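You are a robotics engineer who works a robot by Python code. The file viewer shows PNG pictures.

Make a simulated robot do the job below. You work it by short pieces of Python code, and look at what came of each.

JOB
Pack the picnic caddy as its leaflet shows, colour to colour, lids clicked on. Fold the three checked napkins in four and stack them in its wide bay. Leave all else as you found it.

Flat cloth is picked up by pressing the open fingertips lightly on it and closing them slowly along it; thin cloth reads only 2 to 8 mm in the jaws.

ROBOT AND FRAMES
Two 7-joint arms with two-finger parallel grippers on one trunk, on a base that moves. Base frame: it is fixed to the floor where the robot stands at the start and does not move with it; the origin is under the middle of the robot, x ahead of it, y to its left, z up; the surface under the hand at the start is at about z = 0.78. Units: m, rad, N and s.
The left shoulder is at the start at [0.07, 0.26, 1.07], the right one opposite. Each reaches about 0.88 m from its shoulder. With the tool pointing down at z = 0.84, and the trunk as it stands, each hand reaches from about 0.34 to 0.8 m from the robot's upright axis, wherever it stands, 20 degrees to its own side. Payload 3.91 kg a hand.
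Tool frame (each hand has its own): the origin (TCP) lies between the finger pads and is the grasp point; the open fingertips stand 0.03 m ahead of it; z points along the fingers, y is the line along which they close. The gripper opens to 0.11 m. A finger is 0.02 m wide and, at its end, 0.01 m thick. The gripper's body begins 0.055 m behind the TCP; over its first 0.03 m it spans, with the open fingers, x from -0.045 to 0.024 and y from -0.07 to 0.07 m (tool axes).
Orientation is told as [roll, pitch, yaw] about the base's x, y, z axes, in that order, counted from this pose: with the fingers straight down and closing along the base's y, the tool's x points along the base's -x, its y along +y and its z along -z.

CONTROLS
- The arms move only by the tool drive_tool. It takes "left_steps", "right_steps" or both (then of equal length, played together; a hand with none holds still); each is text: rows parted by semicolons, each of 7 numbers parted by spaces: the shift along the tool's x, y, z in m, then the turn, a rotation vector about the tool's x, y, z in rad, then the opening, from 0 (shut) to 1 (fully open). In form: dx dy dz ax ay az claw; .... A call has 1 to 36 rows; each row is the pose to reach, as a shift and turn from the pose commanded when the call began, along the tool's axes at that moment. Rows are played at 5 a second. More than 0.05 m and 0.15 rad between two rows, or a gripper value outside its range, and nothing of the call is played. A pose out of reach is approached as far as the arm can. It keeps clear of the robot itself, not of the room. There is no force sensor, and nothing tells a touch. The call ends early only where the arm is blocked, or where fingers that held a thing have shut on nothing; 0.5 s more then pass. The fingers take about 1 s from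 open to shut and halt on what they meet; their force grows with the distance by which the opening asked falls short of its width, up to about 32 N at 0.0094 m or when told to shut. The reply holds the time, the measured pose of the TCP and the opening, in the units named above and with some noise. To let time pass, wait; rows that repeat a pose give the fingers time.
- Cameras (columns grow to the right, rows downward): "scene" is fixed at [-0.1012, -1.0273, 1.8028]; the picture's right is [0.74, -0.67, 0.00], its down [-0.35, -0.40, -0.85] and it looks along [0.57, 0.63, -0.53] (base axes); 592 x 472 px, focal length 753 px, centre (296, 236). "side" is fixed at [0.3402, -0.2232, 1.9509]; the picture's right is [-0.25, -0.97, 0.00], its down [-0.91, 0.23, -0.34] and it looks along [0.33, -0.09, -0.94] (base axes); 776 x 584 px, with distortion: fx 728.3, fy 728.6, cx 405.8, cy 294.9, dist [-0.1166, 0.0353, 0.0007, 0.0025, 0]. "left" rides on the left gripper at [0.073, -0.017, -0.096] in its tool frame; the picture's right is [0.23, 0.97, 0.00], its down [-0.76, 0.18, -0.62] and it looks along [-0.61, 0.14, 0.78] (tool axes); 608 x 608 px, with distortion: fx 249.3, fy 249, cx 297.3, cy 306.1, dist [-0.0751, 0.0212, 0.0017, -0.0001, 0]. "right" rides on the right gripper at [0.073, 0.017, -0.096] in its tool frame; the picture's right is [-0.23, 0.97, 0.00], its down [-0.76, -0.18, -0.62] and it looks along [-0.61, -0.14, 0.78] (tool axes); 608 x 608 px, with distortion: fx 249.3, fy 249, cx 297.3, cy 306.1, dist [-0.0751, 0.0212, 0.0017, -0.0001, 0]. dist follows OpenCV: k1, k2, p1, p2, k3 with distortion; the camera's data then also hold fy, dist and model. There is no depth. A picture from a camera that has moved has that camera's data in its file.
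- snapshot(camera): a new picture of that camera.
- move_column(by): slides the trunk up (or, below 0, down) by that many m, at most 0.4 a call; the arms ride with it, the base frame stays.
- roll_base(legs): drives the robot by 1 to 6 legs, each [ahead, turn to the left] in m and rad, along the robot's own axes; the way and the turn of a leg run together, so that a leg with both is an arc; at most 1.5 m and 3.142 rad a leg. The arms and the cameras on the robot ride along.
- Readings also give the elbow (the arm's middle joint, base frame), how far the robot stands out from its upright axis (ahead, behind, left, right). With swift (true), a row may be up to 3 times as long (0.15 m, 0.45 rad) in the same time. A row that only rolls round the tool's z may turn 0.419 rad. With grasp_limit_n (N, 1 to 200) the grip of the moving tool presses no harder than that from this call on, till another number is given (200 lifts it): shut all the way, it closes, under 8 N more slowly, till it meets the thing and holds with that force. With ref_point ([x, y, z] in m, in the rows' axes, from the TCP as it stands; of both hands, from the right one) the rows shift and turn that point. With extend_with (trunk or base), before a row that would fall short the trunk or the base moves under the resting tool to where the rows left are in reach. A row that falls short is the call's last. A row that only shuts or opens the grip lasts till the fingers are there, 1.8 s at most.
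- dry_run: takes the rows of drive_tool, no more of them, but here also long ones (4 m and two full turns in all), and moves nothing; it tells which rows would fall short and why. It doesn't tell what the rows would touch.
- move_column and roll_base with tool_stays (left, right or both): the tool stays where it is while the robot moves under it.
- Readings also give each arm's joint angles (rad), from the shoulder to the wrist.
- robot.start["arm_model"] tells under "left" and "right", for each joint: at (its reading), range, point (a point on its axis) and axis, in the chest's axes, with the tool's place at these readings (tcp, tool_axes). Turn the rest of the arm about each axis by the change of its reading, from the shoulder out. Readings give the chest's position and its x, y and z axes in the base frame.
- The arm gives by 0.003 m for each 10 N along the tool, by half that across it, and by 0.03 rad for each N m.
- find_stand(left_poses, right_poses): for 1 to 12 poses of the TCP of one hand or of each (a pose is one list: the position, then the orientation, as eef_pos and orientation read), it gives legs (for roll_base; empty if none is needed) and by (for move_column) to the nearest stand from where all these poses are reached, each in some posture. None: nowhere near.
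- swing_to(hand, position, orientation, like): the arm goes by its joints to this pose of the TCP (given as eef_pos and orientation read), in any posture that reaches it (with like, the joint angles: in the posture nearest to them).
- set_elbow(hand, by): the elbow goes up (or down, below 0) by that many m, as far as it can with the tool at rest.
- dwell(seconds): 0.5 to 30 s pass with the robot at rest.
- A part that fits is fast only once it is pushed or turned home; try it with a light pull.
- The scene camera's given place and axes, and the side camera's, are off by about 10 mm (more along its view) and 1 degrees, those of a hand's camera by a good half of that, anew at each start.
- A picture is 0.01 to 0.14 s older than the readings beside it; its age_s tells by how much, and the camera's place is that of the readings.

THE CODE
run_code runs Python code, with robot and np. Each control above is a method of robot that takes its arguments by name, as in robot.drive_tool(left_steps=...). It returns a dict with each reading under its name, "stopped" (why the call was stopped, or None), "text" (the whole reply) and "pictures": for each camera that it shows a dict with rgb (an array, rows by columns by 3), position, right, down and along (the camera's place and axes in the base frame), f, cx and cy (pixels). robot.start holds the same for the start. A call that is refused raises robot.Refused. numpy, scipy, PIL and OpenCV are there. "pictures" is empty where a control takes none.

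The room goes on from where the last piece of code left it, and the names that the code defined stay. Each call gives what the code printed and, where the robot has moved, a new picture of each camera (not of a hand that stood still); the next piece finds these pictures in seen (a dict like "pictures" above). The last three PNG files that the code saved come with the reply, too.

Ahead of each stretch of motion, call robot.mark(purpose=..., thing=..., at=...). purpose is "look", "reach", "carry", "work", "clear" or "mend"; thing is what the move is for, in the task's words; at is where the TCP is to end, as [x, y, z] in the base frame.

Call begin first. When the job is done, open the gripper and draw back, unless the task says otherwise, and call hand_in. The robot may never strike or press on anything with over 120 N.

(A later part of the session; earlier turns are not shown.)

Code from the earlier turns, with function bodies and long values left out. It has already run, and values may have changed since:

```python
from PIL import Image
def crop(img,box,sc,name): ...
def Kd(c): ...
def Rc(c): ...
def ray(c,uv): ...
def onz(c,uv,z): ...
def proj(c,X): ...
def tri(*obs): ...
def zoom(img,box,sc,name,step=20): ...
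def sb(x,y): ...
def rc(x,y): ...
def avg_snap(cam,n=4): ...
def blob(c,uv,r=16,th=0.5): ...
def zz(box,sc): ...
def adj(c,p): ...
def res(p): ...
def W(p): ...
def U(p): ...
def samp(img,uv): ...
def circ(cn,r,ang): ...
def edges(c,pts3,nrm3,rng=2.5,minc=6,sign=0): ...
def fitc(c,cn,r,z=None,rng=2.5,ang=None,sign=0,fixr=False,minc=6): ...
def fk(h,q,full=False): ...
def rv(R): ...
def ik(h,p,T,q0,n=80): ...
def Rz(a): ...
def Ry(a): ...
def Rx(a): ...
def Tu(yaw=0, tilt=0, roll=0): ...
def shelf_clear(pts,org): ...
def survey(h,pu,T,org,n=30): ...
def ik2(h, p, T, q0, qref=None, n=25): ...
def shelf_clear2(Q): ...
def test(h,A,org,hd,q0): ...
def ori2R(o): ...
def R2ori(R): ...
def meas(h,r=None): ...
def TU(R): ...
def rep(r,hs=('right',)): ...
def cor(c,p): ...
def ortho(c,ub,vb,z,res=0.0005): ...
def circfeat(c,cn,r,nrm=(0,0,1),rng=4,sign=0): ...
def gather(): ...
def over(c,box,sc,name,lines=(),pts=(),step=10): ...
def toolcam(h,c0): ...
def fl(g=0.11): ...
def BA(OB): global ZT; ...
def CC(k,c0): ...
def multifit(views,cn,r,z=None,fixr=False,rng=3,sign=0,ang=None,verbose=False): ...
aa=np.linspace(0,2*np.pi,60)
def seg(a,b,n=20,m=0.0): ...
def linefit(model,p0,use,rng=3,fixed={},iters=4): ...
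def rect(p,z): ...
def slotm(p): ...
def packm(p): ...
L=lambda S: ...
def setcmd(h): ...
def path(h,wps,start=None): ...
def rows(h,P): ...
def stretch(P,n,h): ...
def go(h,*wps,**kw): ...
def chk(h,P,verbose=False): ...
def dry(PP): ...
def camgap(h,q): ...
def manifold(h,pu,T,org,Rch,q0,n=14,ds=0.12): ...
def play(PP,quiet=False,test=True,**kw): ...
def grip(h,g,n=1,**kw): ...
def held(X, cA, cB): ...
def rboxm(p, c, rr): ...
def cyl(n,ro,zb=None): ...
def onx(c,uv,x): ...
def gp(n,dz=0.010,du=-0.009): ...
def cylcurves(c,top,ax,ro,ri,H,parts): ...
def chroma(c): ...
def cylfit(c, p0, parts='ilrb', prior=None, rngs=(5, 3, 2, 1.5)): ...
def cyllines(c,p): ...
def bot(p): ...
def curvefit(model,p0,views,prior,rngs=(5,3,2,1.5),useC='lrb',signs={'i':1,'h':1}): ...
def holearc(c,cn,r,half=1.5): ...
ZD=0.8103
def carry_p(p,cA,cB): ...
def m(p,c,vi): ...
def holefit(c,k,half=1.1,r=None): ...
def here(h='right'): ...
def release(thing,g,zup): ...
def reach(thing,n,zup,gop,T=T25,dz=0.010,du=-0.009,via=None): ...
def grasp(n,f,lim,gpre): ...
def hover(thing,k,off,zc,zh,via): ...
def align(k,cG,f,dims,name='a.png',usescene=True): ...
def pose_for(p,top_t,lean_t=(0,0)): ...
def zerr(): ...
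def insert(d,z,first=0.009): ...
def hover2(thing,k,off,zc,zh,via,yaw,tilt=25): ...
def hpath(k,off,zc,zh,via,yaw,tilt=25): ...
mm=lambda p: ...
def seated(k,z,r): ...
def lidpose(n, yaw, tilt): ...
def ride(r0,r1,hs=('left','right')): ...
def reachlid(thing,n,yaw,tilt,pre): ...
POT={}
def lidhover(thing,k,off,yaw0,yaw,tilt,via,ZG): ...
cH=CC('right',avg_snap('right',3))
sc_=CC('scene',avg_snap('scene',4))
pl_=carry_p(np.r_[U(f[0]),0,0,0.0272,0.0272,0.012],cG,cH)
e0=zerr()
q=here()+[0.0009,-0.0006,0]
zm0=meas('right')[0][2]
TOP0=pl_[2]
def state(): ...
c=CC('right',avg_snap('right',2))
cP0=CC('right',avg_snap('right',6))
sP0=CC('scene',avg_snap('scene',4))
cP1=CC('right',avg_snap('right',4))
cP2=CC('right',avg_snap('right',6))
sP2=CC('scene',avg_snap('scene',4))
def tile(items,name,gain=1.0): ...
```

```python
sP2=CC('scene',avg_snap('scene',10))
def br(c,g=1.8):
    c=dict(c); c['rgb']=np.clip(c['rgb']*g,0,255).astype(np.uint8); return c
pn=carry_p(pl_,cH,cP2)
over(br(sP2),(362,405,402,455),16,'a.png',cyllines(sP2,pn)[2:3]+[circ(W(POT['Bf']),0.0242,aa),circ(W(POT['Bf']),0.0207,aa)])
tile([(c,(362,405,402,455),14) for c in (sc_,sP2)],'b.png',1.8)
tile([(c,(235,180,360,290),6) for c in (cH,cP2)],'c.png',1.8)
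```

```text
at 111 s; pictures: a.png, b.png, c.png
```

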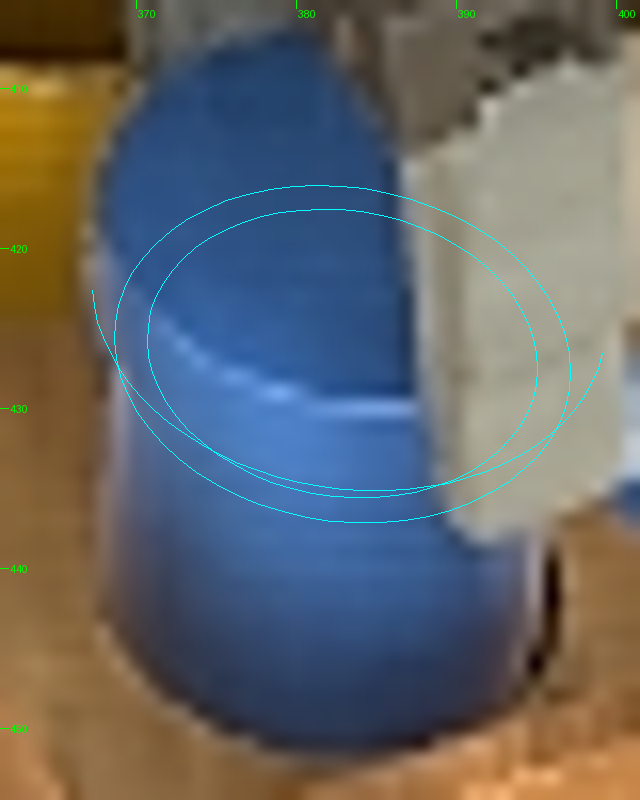

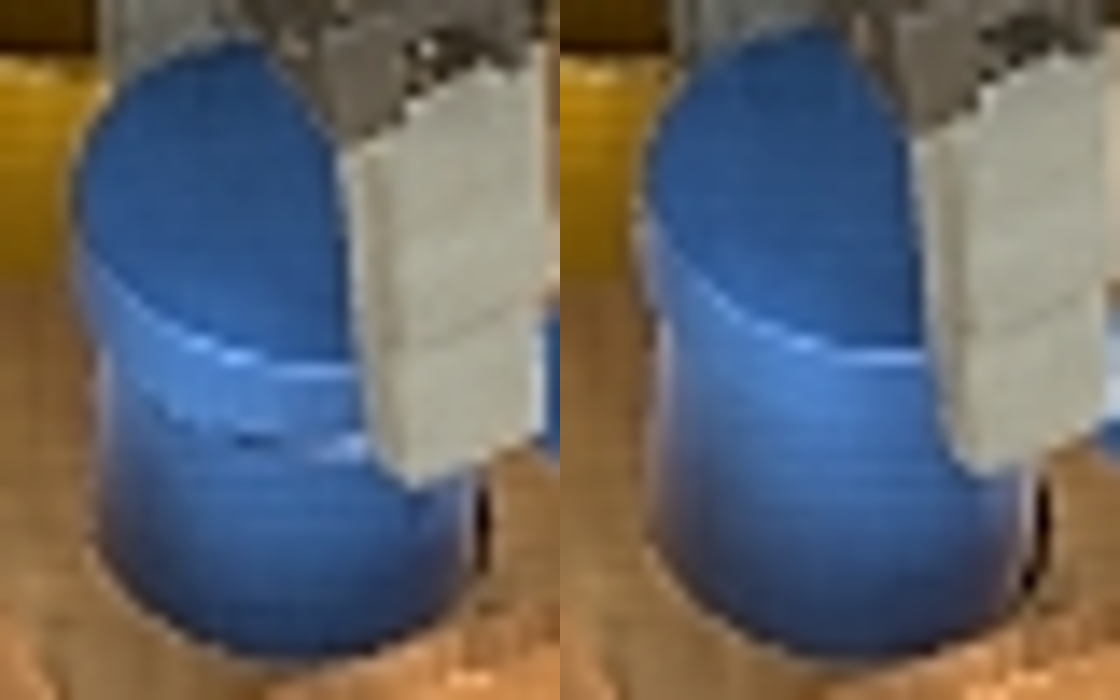

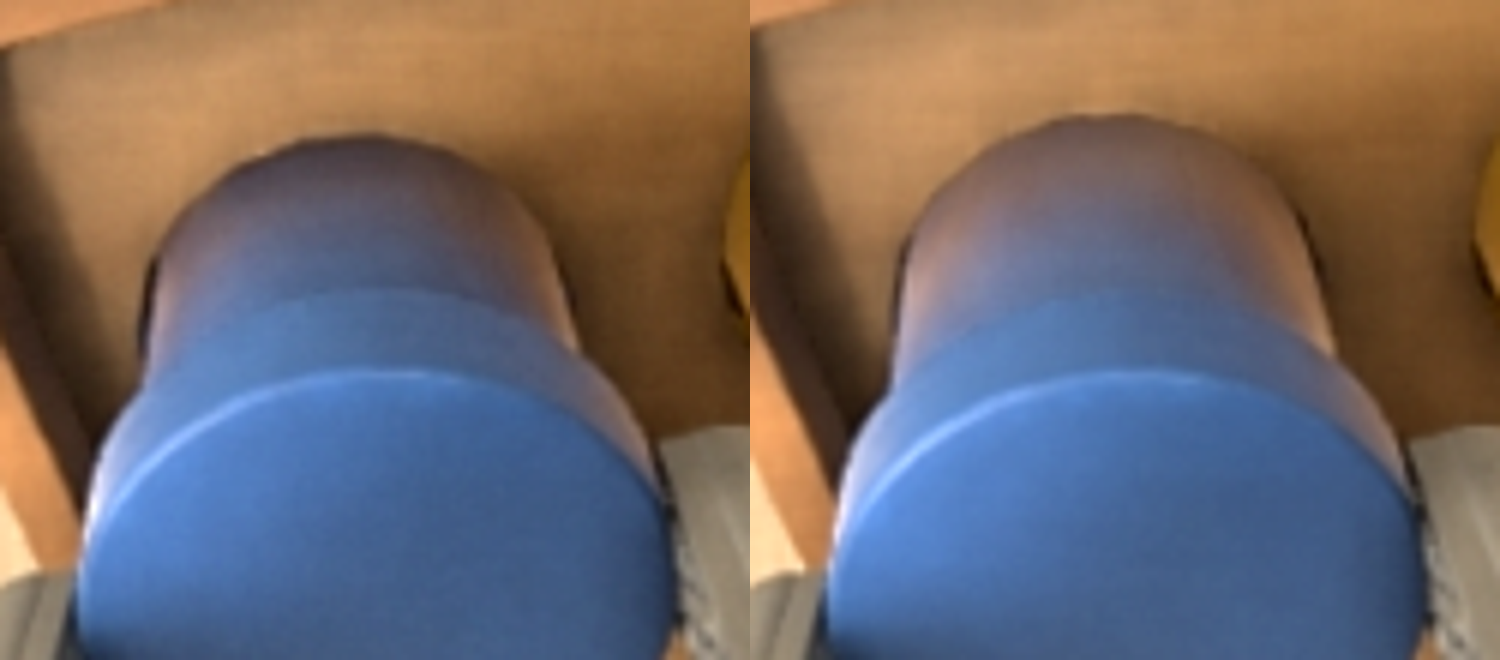

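```python
go('right',dict(p=q-[0,0,0.0148],v=0.007)); state()
release('blue lid',0.060,0.893); p=here()
c,f=reachlid('yellow lid','lidY',0,8,[dict(p=(p[0],p[1],0.888),r=0.006,v=0.02),dict(p=(0.745,-0.30,0.885),r=0.02)])
def lidgrip(f):
    d=(meas('right')[1][:,1]@(f[0]-meas('right')[0]))
    if abs(d)>0.004: raise RuntimeError('off centre')
    if abs(d)>0.0012: go('right',dict(p=here()+U(meas('right')[1][:,1]*d),g=0.063),quiet=True,test=False)
    gap=grip('right',0.0,grasp_limit_n=26,quiet=True)
    cG=CC('right',avg_snap('right',3)); f=multifit([cG],*f[:2],z=f[0][2],rng=4); off=U(f[0]-meas('right')[0]); print('gap',gap,'held',U(f[0]),f[1:],off)
    return cG,f,off,meas('right')[0][2]
cG,f,off,ZG=lidgrip(f)
sd2=CC('side',avg_snap('side',3))
f3=multifit([sd2],W(POT['Yf']),0.0207,z=0.8447,rng=2,sign=1); POT['Yf']=U(f3[0]); print(POT['Yf'],f3[1:])
lidhover('yellow lid','Yf',off+[-0.0007,0.0007,0.001],0,0,8,[(0.745,-0.30,0)],ZG+0.001)
def lidlook(k):
    cH=CC('right',avg_snap('right',4)); sc_=CC('scene',avg_snap('scene',6))
    pl_=carry_p(np.r_[U(f[0]),0,0,0.0272,0.0272,0.012],cG,cH); print(pl_,'corr',POT[k][:2]-pl_[:2])
    over(cH,(200,170,400,350),4,'a.png',cyllines(cH,pl_)+[circ(W(POT[k]),0.0242,aa),circ(W(np.r_[POT[k][:2],ZD]),0.0248,aa)])
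    return cH,sc_,pl_
cH,sc_,pl_=lidlook('Yf')
```

```text
dry(3): every row is in reach
t 111.8 stopped None chest [ 0.1246 -0.0703  1.3517] base [0.0971, -0.1067, -0.115]
  right uvz [ 0.7337 -0.2297  0.8681] yaw/tilt/roll [ 0.2   8.48 -0.11] gap 0.0541 q [0.353, 0.028, 0.017, 1.475, -0.065, -1.682, 0.239] elb [ 0.4041 -0.2891  1.008 ] ('err', array([-0.0004,  0.0007,  0.001 ]))
["right joints allow a turn about the tool's z of: [3.84, -4.363]"]
   lid top 0.8469 force ~-1 N
["right joints allow a turn about the tool's z of: [3.84, -4.363]"]
rows 8 bad [] margin 0.26 shelf 0.046 elbow z 1.01
dry(8): every row is in reach
t 115.7 stopped None chest [ 0.1249 -0.0706  1.3517] base [0.0971, -0.1067, -0.115]
  right uvz [ 0.7567 -0.3356  0.8125] yaw/tilt/roll [0.14 8.42 0.11] gap 0.069 q [0.379, 0.101, 0.253, 1.237, -0.11, -1.48, 0.038] elb [ 0.4183 -0.3223  1.014 ] ('err', array([0.0002, 0.0008, 0.0016]))
["right joints allow a turn about the tool's z of: [5.585, -5.585]"]
lidY seen [ 0.758  -0.3361  0.7908] (np.float64(0.0274322445982663), [69], 0.14) rel [ 0.0013 -0.0005 -0.0217]
["right joints allow a turn about the tool's z of: [5.585, -5.585]"]
gap 0.0536 held [ 0.7582 -0.3356  0.7908] (np.float64(0.027376379975375172), [67], 0.16) [ 0.0011 -0.0002 -0.0214]
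[ 0.7347 -0.1624  0.8447] (np.float64(0.020711512031968336), [72], 0.1)
rows 8 bad [] margin 0.26 shelf 0.044 elbow z 1.01
dry(8): every row is in reach
t 118.8 stopped None chest [ 0.1248 -0.0706  1.3517] base [0.0971, -0.1067, -0.115]
  right uvz [ 0.7343 -0.1619  0.8837] yaw/tilt/roll [ 0.14  8.31 -0.11] gap 0.0536 q [0.41, -0.01, -0.145, 1.442, -0.01, -1.712, 0.351] elb [ 0.4189 -0.2673  1.017 ] ('err', array([-0.    ,  0.0011,  0.0011]))
["right joints allow a turn about the tool's z of: [3.665, -4.363]"]
[ 0.7353 -0.1619  0.8623  0.0004 -0.0001  0.0272  0.0272  0.012 ] corr [-0.0006 -0.0005]
at 119 s; pictures: scene, right, side, a.png
```

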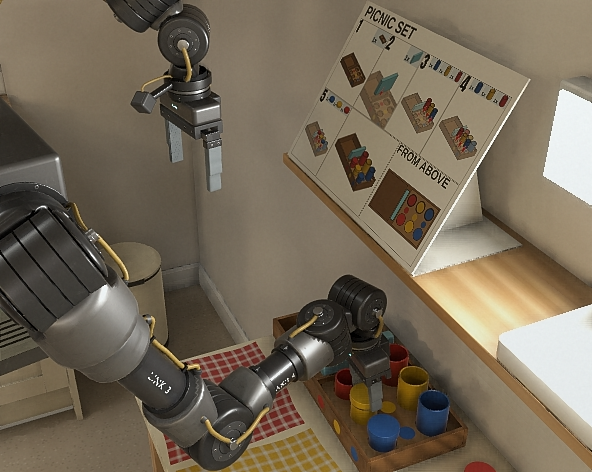

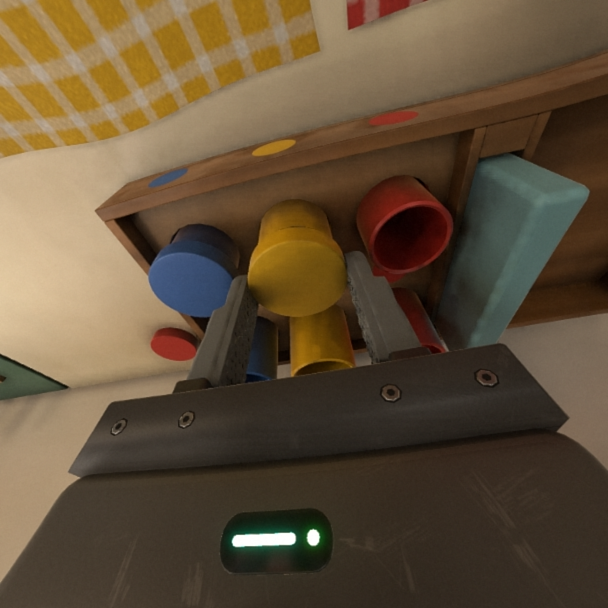

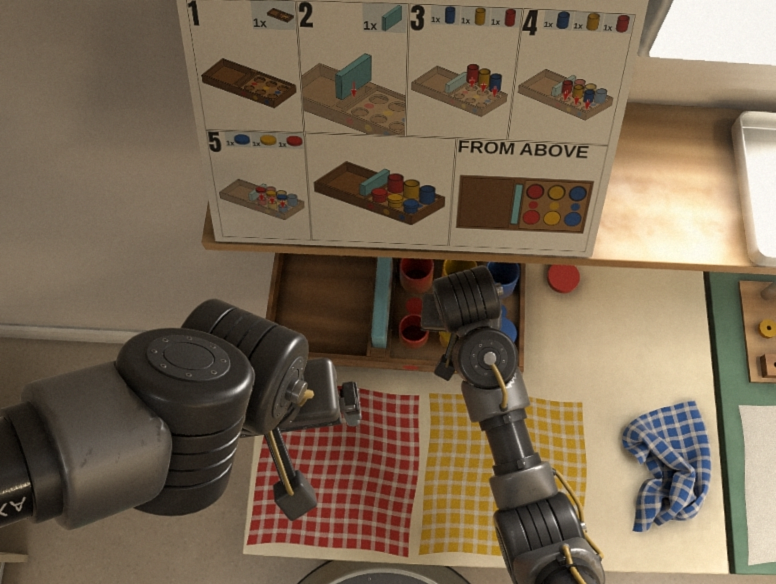

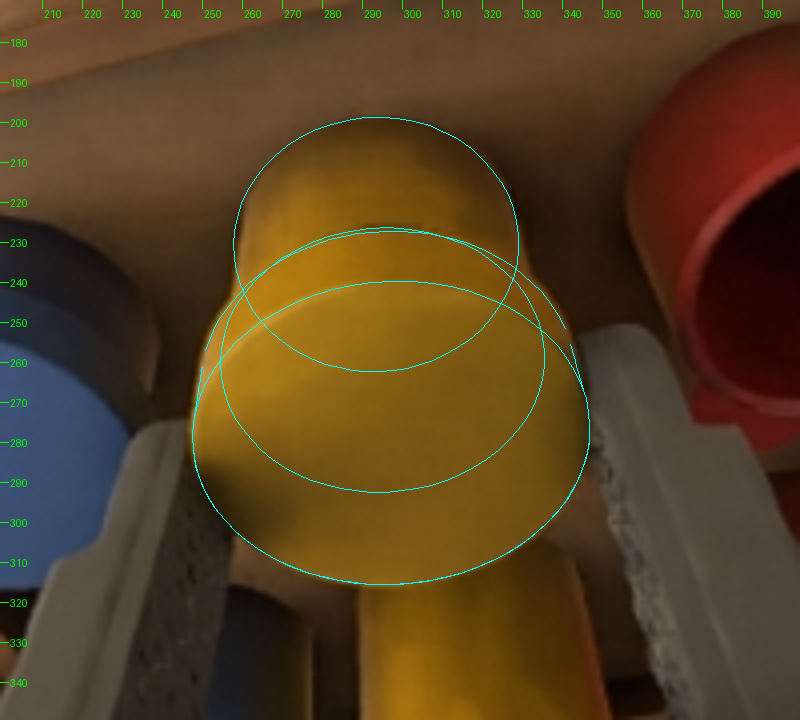

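```python
def lidpress(thing,d,fwd=(1,0),tilt=8):
    global e0,zm0,TOP0,q
    e0=zerr(); q=here()+[d[0],d[1],0]; zm0=meas('right')[0][2]; TOP0=pl_[2]; dn=TOP0-0.8470
    robot.mark(purpose='work',thing=thing,at=W(q-[0,0,dn]).tolist())
    go('right',dict(p=q-[0,0,0.002],v=0.003,r=0.0005),dict(p=q-[0,0,dn-0.003],v=0.003),quiet=True); state()
    if zerr()-e0>0.002: raise RuntimeError('resists early')
    s=0.0012*np.sin(np.radians(2*tilt))/np.sin(np.radians(16))
    go('right',dict(p=q-[0,0,dn],v=0.003,r=0.0005),dict(p=q-[s*fwd[0],s*fwd[1],dn+0.0142],v=0.004)); state()
    go('right',dict(p=q-[0.0,0,dn],v=0.006,r=0.001),dict(p=q+[0,0,0.0175-dn],v=0.006),quiet=True); state()
    return dn
dn=lidpress('yellow lid',(-0.0004,0.0))
cP2=CC('right',avg_snap('right',4)); sP2=CC('scene',avg_snap('scene',8))
tile([(c,(344,380,384,430),12) for c in (sc_,sP2)],'b.png',1.5)
tile([(c,(235,180,360,290),5) for c in (cH,cP2)],'c.png',1.5)
```

```text
dry(5): every row is in reach
["right joints allow a turn about the tool's z of: [3.84, -4.538]"]
   lid top 0.8503 force ~1 N
dry(5): every row is in reach
t 121.5 stopped None chest [ 0.1207 -0.0703  1.352 ] base [0.0971, -0.1067, -0.115]
  right uvz [ 0.7335 -0.1617  0.8684] yaw/tilt/roll [ 0.14  9.11 -0.11] gap 0.0536 q [0.401, -0.007, -0.152, 1.396, -0.009, -1.648, 0.354] elb [ 0.4161 -0.2683  1.016 ] ('err', array([0.0008, 0.0012, 0.0153]))
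["right joints allow a turn about the tool's z of: [3.665, -5.934]"]
   lid top 0.8470 force ~47 N
dry(6): every row is in reach
["right joints allow a turn about the tool's z of: [3.665, -4.363]"]
   lid top 0.8643 force ~-1 N
at 123 s; pictures: scene, side, b.png, c.png
```

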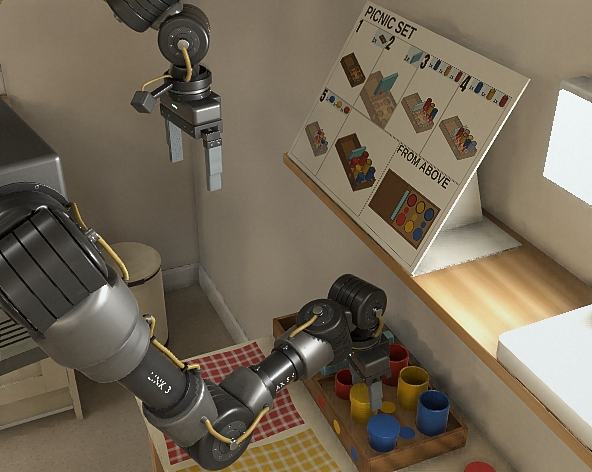

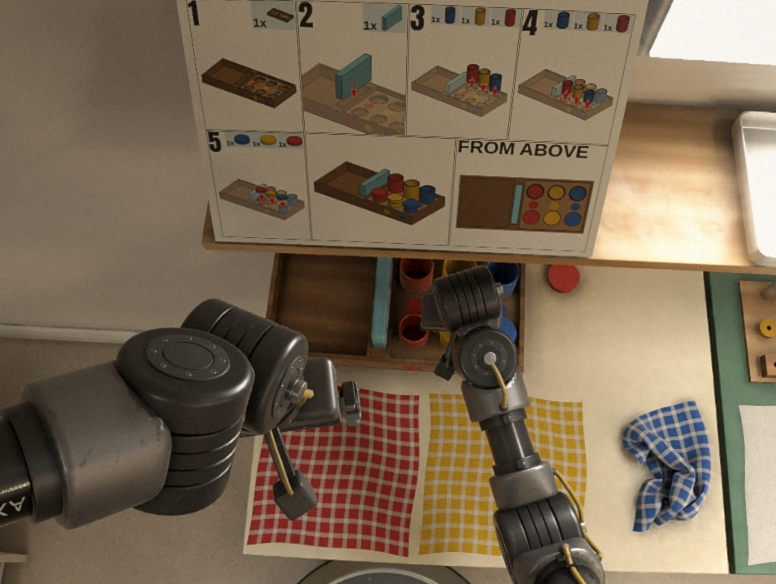

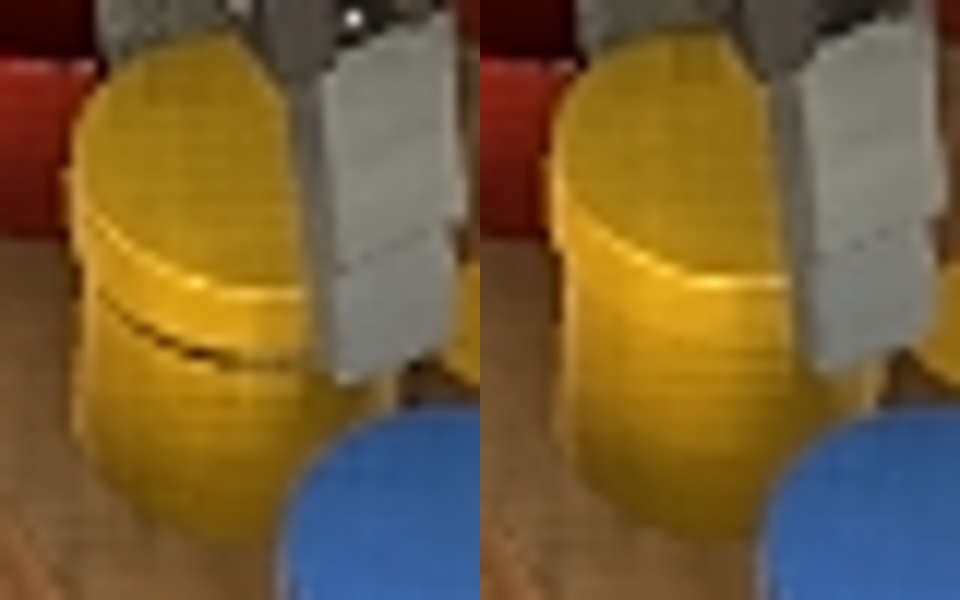

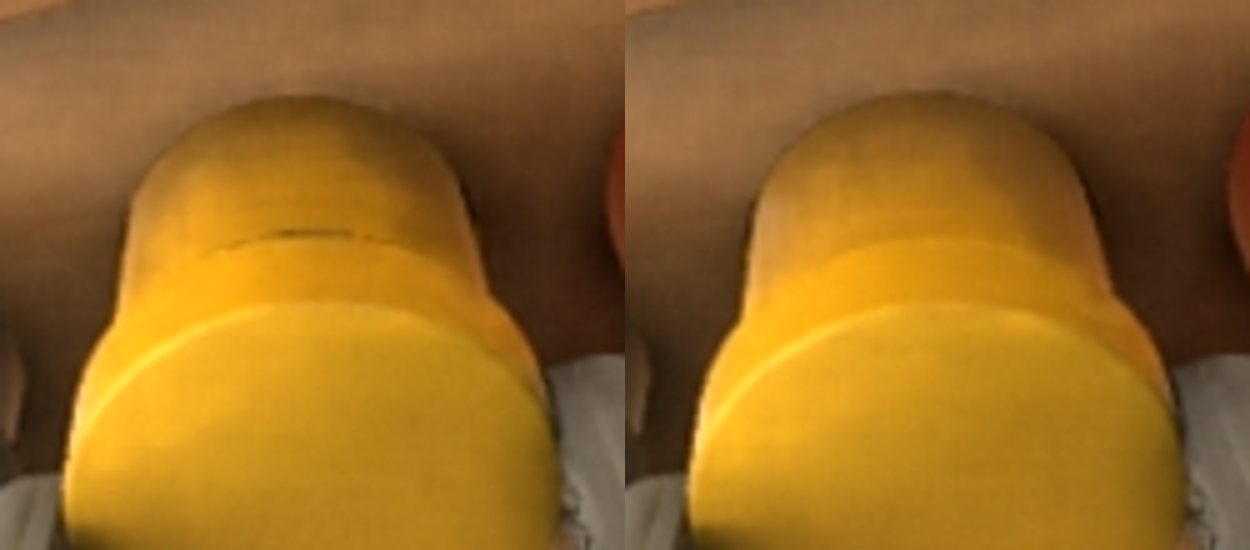

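```python
go('right',dict(p=q-[0,0,dn-0.0002],v=0.007),quiet=True); state()
release('yellow lid',0.0585,0.89); p=here()
for y0,y1,tilt in [(0,-60,12),(0,-60,15),(0,60,12),(0,60,15),(0,-70,15)]:
    g=lidpose('lidR',y0,tilt)
    P_=path('right',[dict(p=(p[0],p[1],0.89),r=0.006,v=0.02),dict(p=(0.745,-0.30,0.888),T=Tu(0,tilt),r=0.03),dict(p=(g[0],g[1],0.852),T=Tu(y0,tilt),r=0.02),dict(p=g),dict(p=(g[0],g[1],0.85),r=0.02),dict(p=(0.74,-0.31,0.889),T=Tu(y0,tilt),r=0.03),dict(p=(0.733,-0.095,0.889),T=Tu(y1,tilt)),dict(p=(0.733,-0.095,0.855))])
    print(y0,y1,tilt,end=' '); chk('right',P_); dry({'right':P_})
```

```text
dry(3): every row is in reach
["right joints allow a turn about the tool's z of: [3.84, -4.538]"]
   lid top 0.8473 force ~0 N
["right joints allow a turn about the tool's z of: [3.84, -4.538]"]
0 -60 12 rows 28 bad [] margin 0.23 shelf 0.044 elbow z 1.00
dry(28): every row is in reach
0 -60 15 rows 28 bad [] margin 0.22 shelf 0.044 elbow z 1.00
dry(28): every row is in reach
0 60 12 rows 28 bad [] margin 0.23 shelf 0.044 elbow z 1.00
dry(28): every row is in reach
0 60 15 rows 28 bad [] margin 0.21 shelf 0.044 elbow z 1.00
dry(28): every row is in reach
0 -70 15 rows 29 bad [] margin 0.20 shelf 0.044 elbow z 1.00
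dry(29): every row is in reach
at 125 s; pictures: scene, right, side
```

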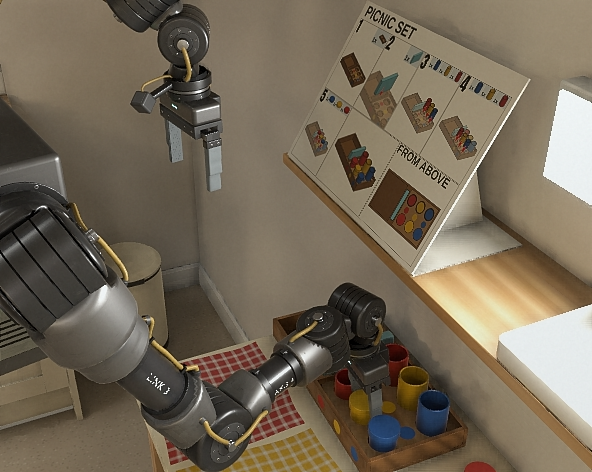

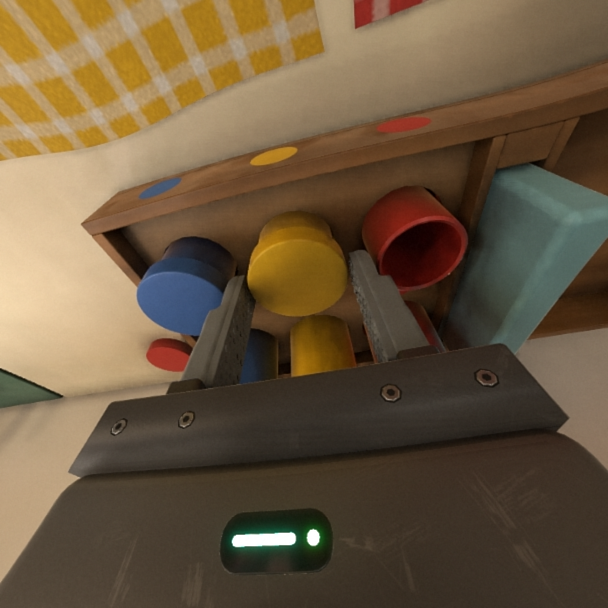

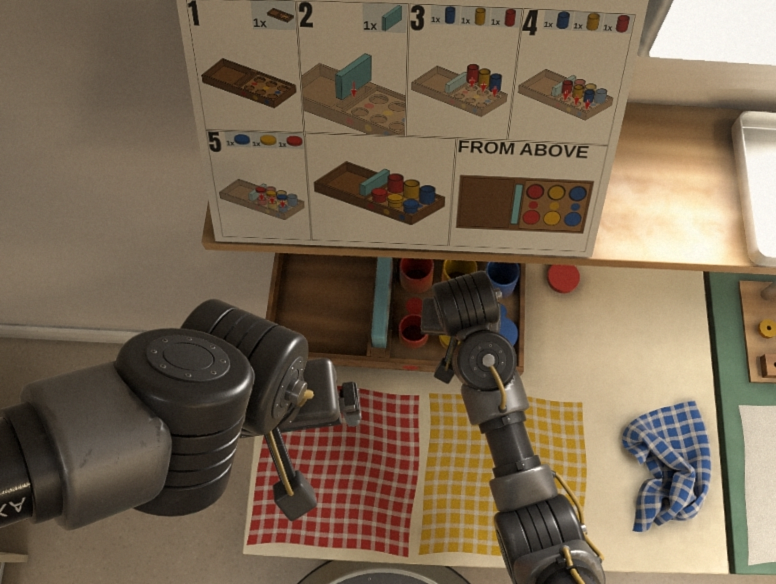

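```python
c,f=reachlid('red lid','lidR',0,12,[dict(p=(p[0],p[1],0.890),r=0.006,v=0.02),dict(p=(0.75,-0.325,0.888),T=Tu(0,12),r=0.03)])
cG,f,off,ZG=lidgrip(f)
sd2=CC('side',avg_snap('side',3))
f3=multifit([sd2],W(POT['Rf']),0.0207,z=0.8447,rng=2,sign=1); POT['Rf']=U(f3[0]); print(POT['Rf'],f3[1:])
lidhover('red lid','Rf',off+[0,0,0],0,60,12,[(0.745,-0.315,0.15)],ZG+0.0005)
cH,sc_,pl_=lidlook('Rf')
over(br(sc_,1.5),(325,350,375,410),12,'b.png',cyllines(sc_,pl_)+[circ(W(POT['Rf']),0.0242,aa)])
```

```text
rows 11 bad [] margin 0.27 shelf 0.043 elbow z 1.01
dry(11): every row is in reach
t 127.8 stopped None chest [ 0.125  -0.0705  1.3517] base [0.0971, -0.1067, -0.115]
  right uvz [ 0.8581 -0.3439  0.8123] yaw/tilt/roll [ 0.14 12.38 -0.11] gap 0.0685 q [0.71, 0.183, 0.185, 0.642, -0.066, -1.154, 0.007] elb [ 0.5201 -0.3306  1.09  ] ('err', array([0.0003, 0.0004, 0.0011]))
["right joints allow a turn about the tool's z of: [4.014, -3.84]"]
lidR seen [ 0.861  -0.3443  0.7908] (np.float64(0.02730892170074825), [71], 0.21) rel [ 0.0028 -0.0005 -0.0215]
["right joints allow a turn about the tool's z of: [4.014, -3.84]"]
gap 0.0541 held [ 0.8616 -0.3431  0.7908] (np.float64(0.02751546328570834), [64], 0.18) [ 0.0035  0.0001 -0.0221]
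[ 0.7356 -0.0957  0.8447] (np.float64(0.020696007353770435), [72], 0.09)
rows 14 bad [] margin 0.23 shelf 0.046 elbow z 1.01
dry(14): every row is in reach
t 132.3 stopped None chest [ 0.1247 -0.0704  1.3517] base [0.0971, -0.1067, -0.115]
  right uvz [ 0.7337 -0.0979  0.8835] yaw/tilt/roll [60.02 12.03 -0.52] gap 0.0541 q [0.456, -0.164, 0.098, 1.34, -0.461, -1.651, -0.415] elb [ 0.4215 -0.2148  1.03  ] ('err', array([-0.0002,  0.0009,  0.0007]))
["right joints allow a turn about the tool's z of: [4.014, -3.491]"]
[ 0.7364 -0.0954  0.8612 -0.0015  0.0109  0.0272  0.0272  0.012 ] corr [-0.0008 -0.0003]
at 132 s; pictures: scene, right, side, a.png, b.png
```

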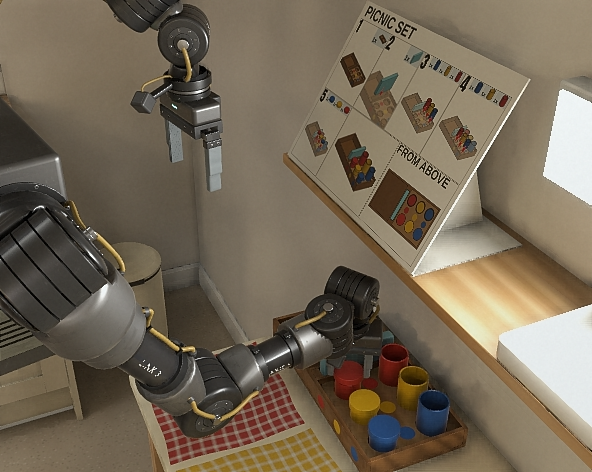

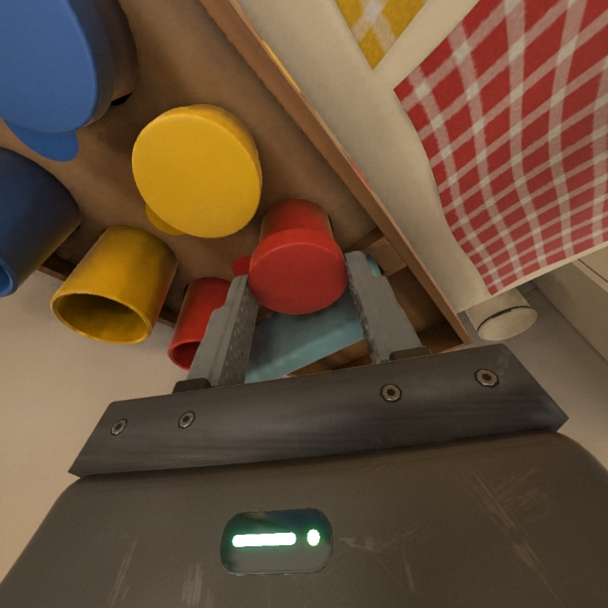

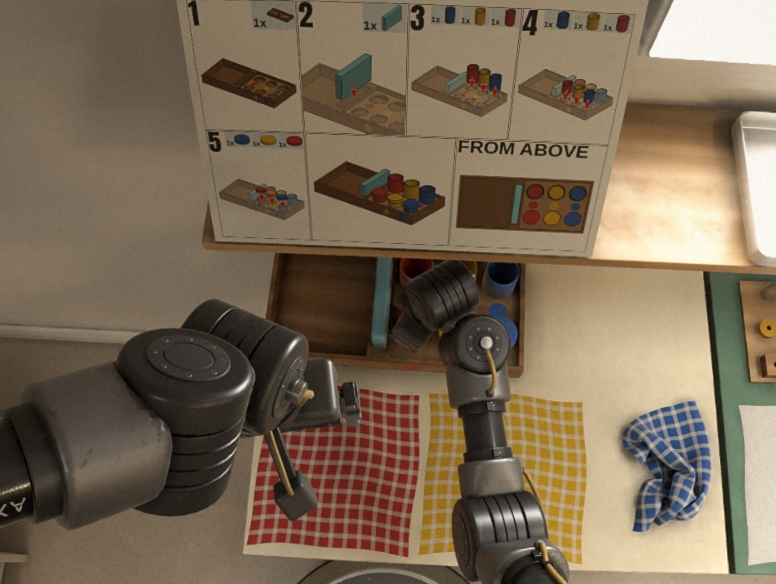

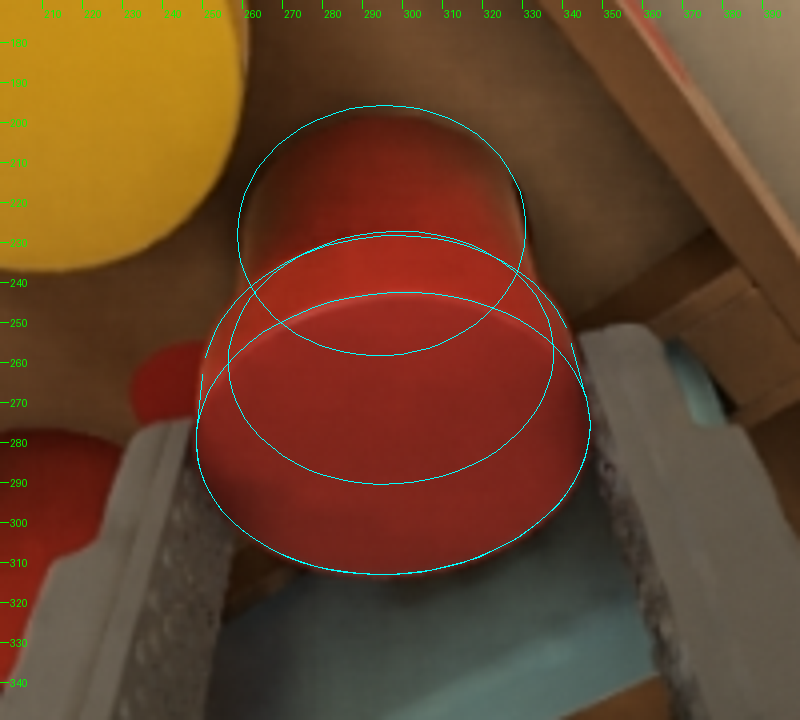

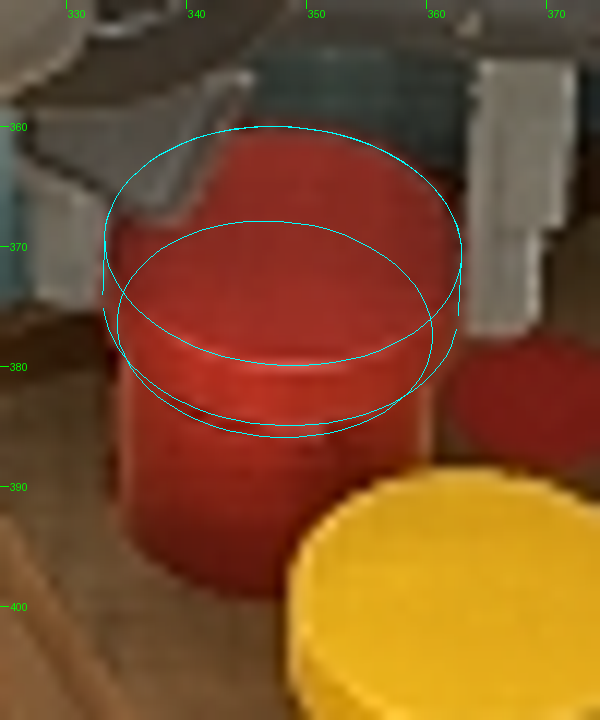

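```python
go('right',dict(p=here()+[-0.0005,0.0,-0.001],T=Tu(60,12.35,0.45),v=0.003),quiet=True)
pl_[2]-=0.001
dn=lidpress('red lid',(0,0.0),fwd=(0.5,0.866),tilt=12)
cP2=CC('right',avg_snap('right',4)); sP2=CC('scene',avg_snap('scene',8))
tile([(c,(328,355,368,405),12) for c in (sc_,sP2)],'b.png',1.7)
tile([(c,(235,180,360,290),5) for c in (cH,cP2)],'c.png',1.7)
pn=carry_p(pl_,cH,cP2); over(br(cP2,1.7),(235,180,360,290),6,'a.png',cyllines(cP2,pn)[2:3]+[circ(W(POT['Rf']),0.0242,aa)])
```

```text
dry(1): every row is in reach
["right joints allow a turn about the tool's z of: [4.014, -3.491]"]
dry(4): every row is in reach
["right joints allow a turn about the tool's z of: [3.316, -5.061]"]
   lid top 0.8561 force ~20 N
Traceback (most recent call last):
  File "code62", line 4, in <module>
    dn=lidpress('red lid',(0,0.0),fwd=(0.5,0.866),tilt=12)
  File "code59", line 7, in lidpress
    if zerr()-e0>0.002: raise RuntimeError('resists early')
                        ^^^^^^^^^^^^^^^^^^^^^^^^^^^^^^^^^^^
RuntimeError: resists early
at 134 s; pictures: scene, right, side
```

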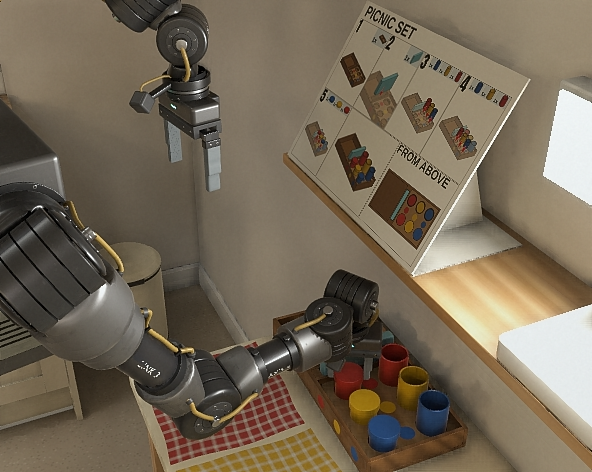

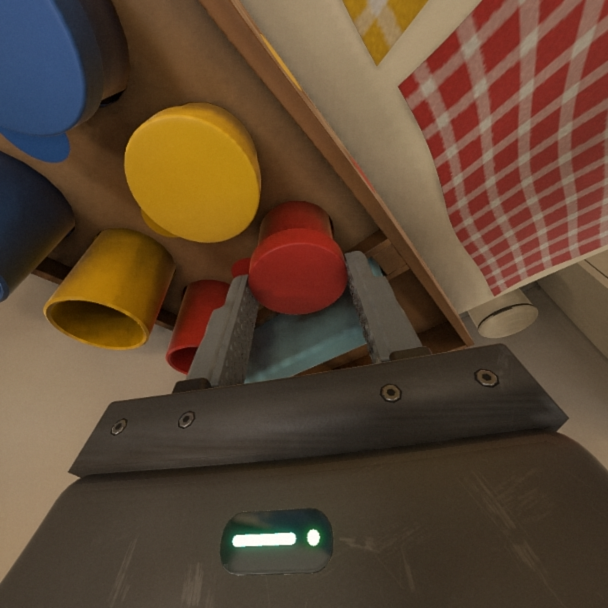

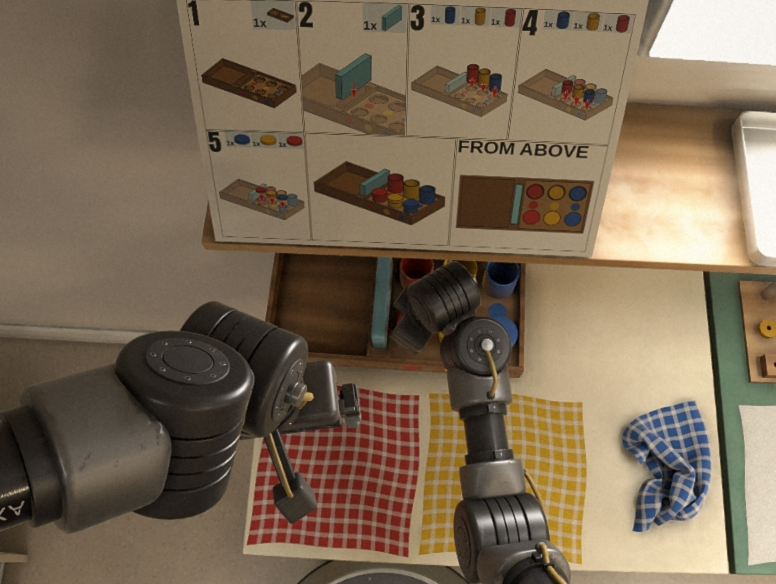

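```python
cN=CC('right',avg_snap('right',8)); sN=CC('scene',avg_snap('scene',10))
def lidm(p,c,vi):
    d=cylcurves(c,W(p[:3]),W([p[3],p[4],1]),0.0272,0.0272,0.012,'iblr'); 
    if vi==0:
        return {'t':(d['i'][0],d['i'][1]),'b':d['b']}
    return {'t':(d['i'][0],d['i'][1])}
def potm(p,c,vi):
    d=cylcurves(c,W([p[0],p[1],0.8447]),W([p[2],p[3],1]),0.0242,0.0207,0.0344,'lr')
    i0=12 if vi==0 else 6
    return {k:(d[k][0][i0:],d[k][1][i0:]) for k in d}
pn=carry_p(pl_,cH,cN); print('lid carried',pn[:5],U(meas('right')[0]),TU(meas('right')[1]))
for nm,(ch,cs) in dict(now=(cN,sN),hover=(cH,sc_)).items():
    p0=carry_p(pl_,cH,ch)[:5]+[0,0,0.001,0,0]
    print(nm,'lid',curvefit(lidm,p0,[ch,cs],{3:(p0[3],0.02),4:(p0[4],0.02)},(2,1.5),useC=''))
    print(nm,'pot',curvefit(potm,[0.7356,-0.0955,0,0],[ch,cs],{2:(0,0.03),3:(0,0.03)},(2,1.5),useC=''))
    print(nm,'hole',holefit(ch,'Rf',1.2),holefit(cs,'Rf',0.9))
over(br(cN,1.7),(235,180,360,325),7,'a.png',cyllines(cN,pn)+[circ(W(POT['Rf']),0.0242,aa)])
tile([(c,(328,355,368,405),12) for c in (sc_,sN)],'b.png',1.7)
tile([(c,(235,180,360,290),6) for c in (cH,cN)],'c.png',1.7)
```

```text
lid carried [ 0.7377 -0.0952  0.8548 -0.0129 -0.0014] [ 0.7345 -0.0979  0.878 ] [60.13 12.89 -0.69]
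now lid (array([ 0.7369, -0.096 ,  0.8571, -0.0206, -0.0059]), {(0, 't'): (63, 0.11), (0, 'b'): (34, 0.13), (1, 't'): (57, 0.55)})
now pot (array([ 0.7369, -0.0962, -0.004 , -0.0222]), {(0, 'l'): (18, 0.13), (0, 'r'): (5, 0.45), (1, 'l'): (17, 0.11), (1, 'r'): (24, 0.14)})
now hole (array([ 0.7366, -0.0945]), {(0, 'h'): (28, 0.24)}) (array([ 0.7359, -0.0942]), {(0, 'h'): (31, 0.13)})
hover lid (array([ 0.7356, -0.0964,  0.8627, -0.0007,  0.011 ]), {(0, 't'): (57, 0.11), (0, 'b'): (34, 0.09), (1, 't'): (60, 0.49)})
hover pot (array([ 0.7367, -0.0947,  0.0051, -0.0082]), {(0, 'l'): (18, 0.09), (0, 'r'): (18, 0.1), (1, 'l'): (19, 0.37), (1, 'r'): (24, 0.13)})
hover hole (array([ 0.7358, -0.0938]), {(0, 'h'): (25, 0.18)}) (array([ 0.7358, -0.0941]), {(0, 'h'): (32, 0.16)})
at 134 s; pictures: a.png, b.png, c.png
```

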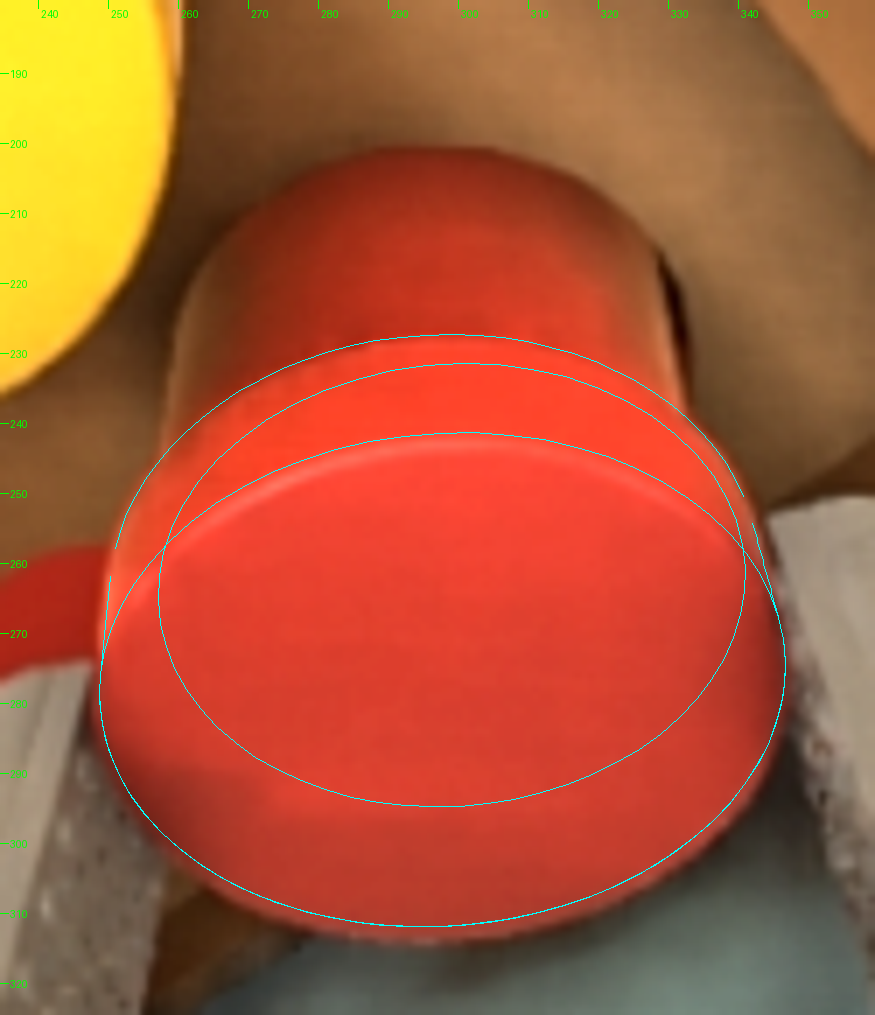

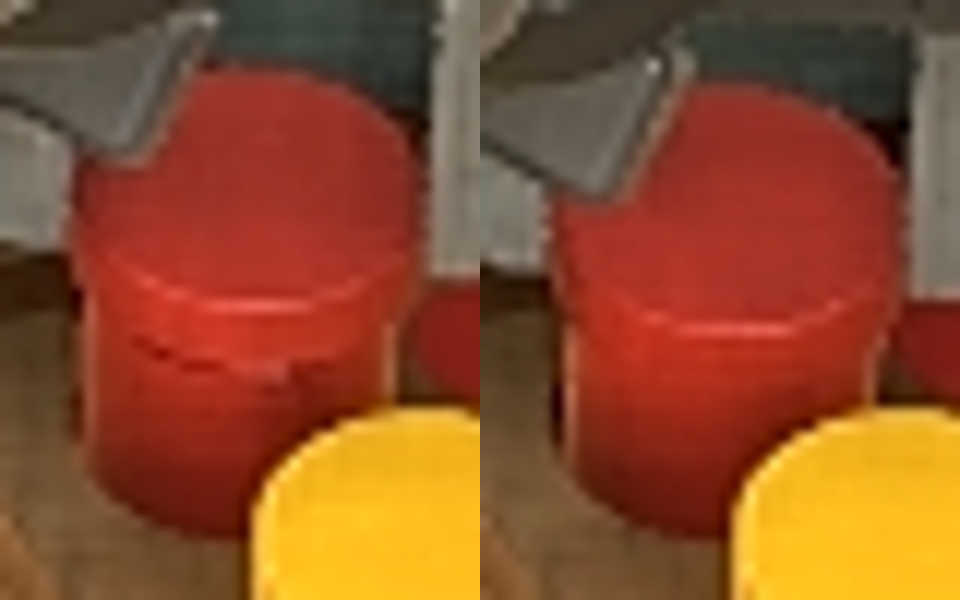

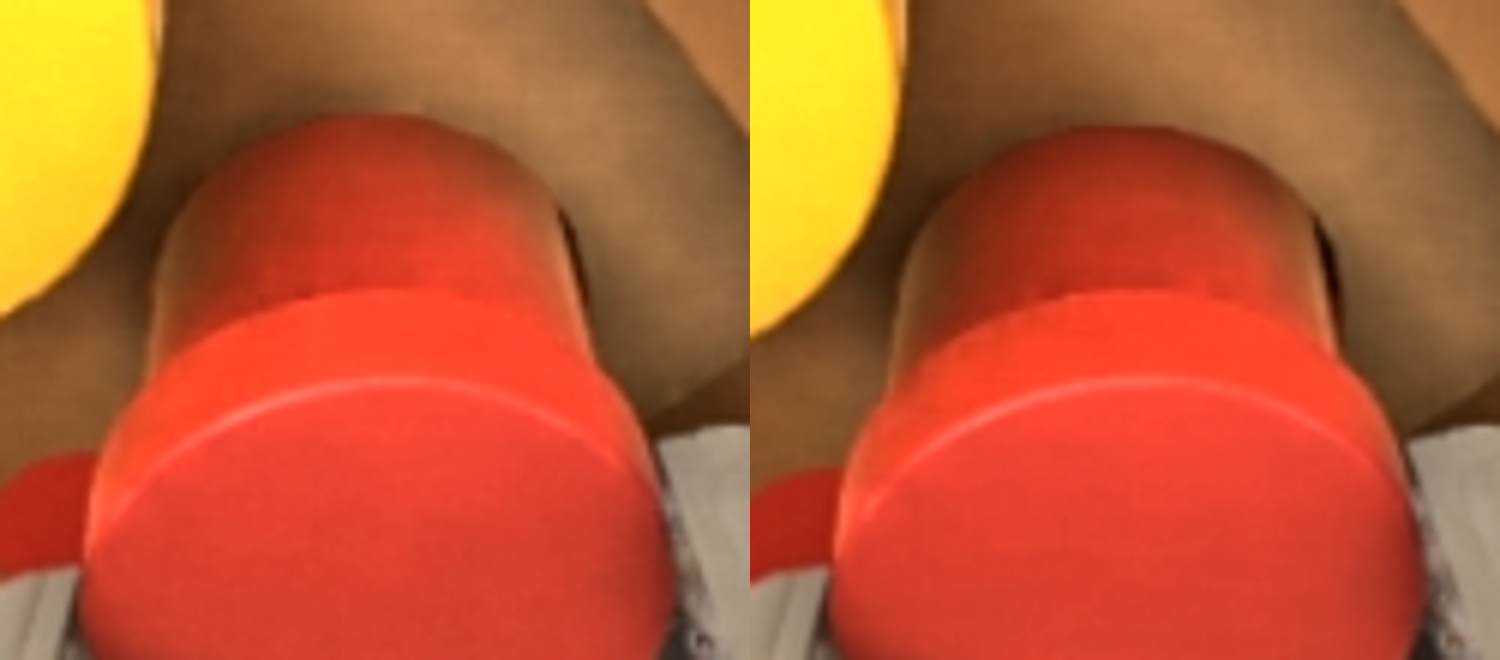

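```python
robot.mark(purpose='mend',thing='red lid',at=W(q).tolist())
fw=np.array([0.5,0.866,0]); lf=np.array([-0.866,0.5,0])
go('right',dict(p=q-0.0007*lf+0.0001*fw-[0,0,0.001],v=0.004))
cN=CC('right',avg_snap('right',8)); sN=CC('scene',avg_snap('scene',10))
pn=carry_p(pl_,cH,cN); print('lid carried',pn[:5])
def rel(ch,cs,p0):
    a,e1=curvefit(lidm,p0[:5],[ch],{2:(p0[2],0.0001),3:(p0[3],0.002),4:(p0[4],0.002)},(2,1.5),useC='')
    b,e2=curvefit(potm,[0.7356,-0.0955,0,0],[ch],{2:(0,0.02),3:(0,0.02)},(2,1.5),useC='')
    b2,e3=curvefit(potm,[0.7356,-0.0955,0,0],[ch,cs],{2:(0,0.02),3:(0,0.02)},(2,1.5),useC='')
    print('lid',a,e1); print('pot hand',b,e2); print('pot both',b2,e3)
    d=np.r_[b[:2]-a[:2],0]; print('pot-lid left %.4f fwd %.4f'%(d@lf,d@fw)); print('hole',holefit(ch,'Rf',1.2))
rel(cN,sN,pn); rel(cH,sc_,carry_p(pl_+[0,0,0.001,0,0,0,0,0],cH,cH))
tile([(c,(235,180,360,290),6) for c in (cH,cN)],'c.png',1.7)
tile([(c,(328,355,368,405),12) for c in (sc_,sN)],'b.png',1.7)
```

```text
dry(3): every row is in reach
t 134.9 stopped None chest [ 0.1246 -0.0703  1.3516] base [0.0971, -0.1067, -0.115]
  right uvz [ 0.7341 -0.0978  0.8819] yaw/tilt/roll [59.9  12.38  0.11] gap 0.0541 q [0.457, -0.169, 0.115, 1.332, -0.464, -1.646, -0.426] elb [ 0.4218 -0.2126  1.03  ] ('err', array([0.0001, 0.0012, 0.0011]))
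["right joints allow a turn about the tool's z of: [3.84, -3.665]"]
lid carried [ 0.7368 -0.0951  0.8585  0.0034 -0.0009]
lid [ 0.7369 -0.095   0.8586  0.0035 -0.0007] {(0, 't'): (35, 0.34), (0, 'b'): (33, 0.26)}
pot hand [ 0.7368 -0.0946  0.0011 -0.0066] {(0, 'l'): (18, 0.19), (0, 'r'): (18, 0.03)}
pot both [ 0.7369 -0.0946  0.0028 -0.0079] {(0, 'l'): (18, 0.17), (0, 'r'): (18, 0.05), (1, 'l'): (21, 0.34), (1, 'r'): (24, 0.19)}
pot-lid left 0.0003 fwd 0.0003
hole (array([ 0.7361, -0.0935]), {(0, 'h'): (27, 0.19)})
lid [ 0.7361 -0.0957  0.8614 -0.002   0.0105] {(0, 't'): (61, 0.56), (0, 'b'): (34, 0.23)}
pot hand [ 0.7365 -0.0947  0.0011 -0.0046] {(0, 'l'): (18, 0.12), (0, 'r'): (18, 0.05)}
pot both [ 0.7367 -0.0947  0.0051 -0.006 ] {(0, 'l'): (18, 0.11), (0, 'r'): (18, 0.1), (1, 'l'): (19, 0.37), (1, 'r'): (24, 0.14)}
pot-lid left 0.0002 fwd 0.0011
hole (array([ 0.7358, -0.0938]), {(0, 'h'): (25, 0.18)})
at 135 s; pictures: scene, right, side, c.png, b.png
```

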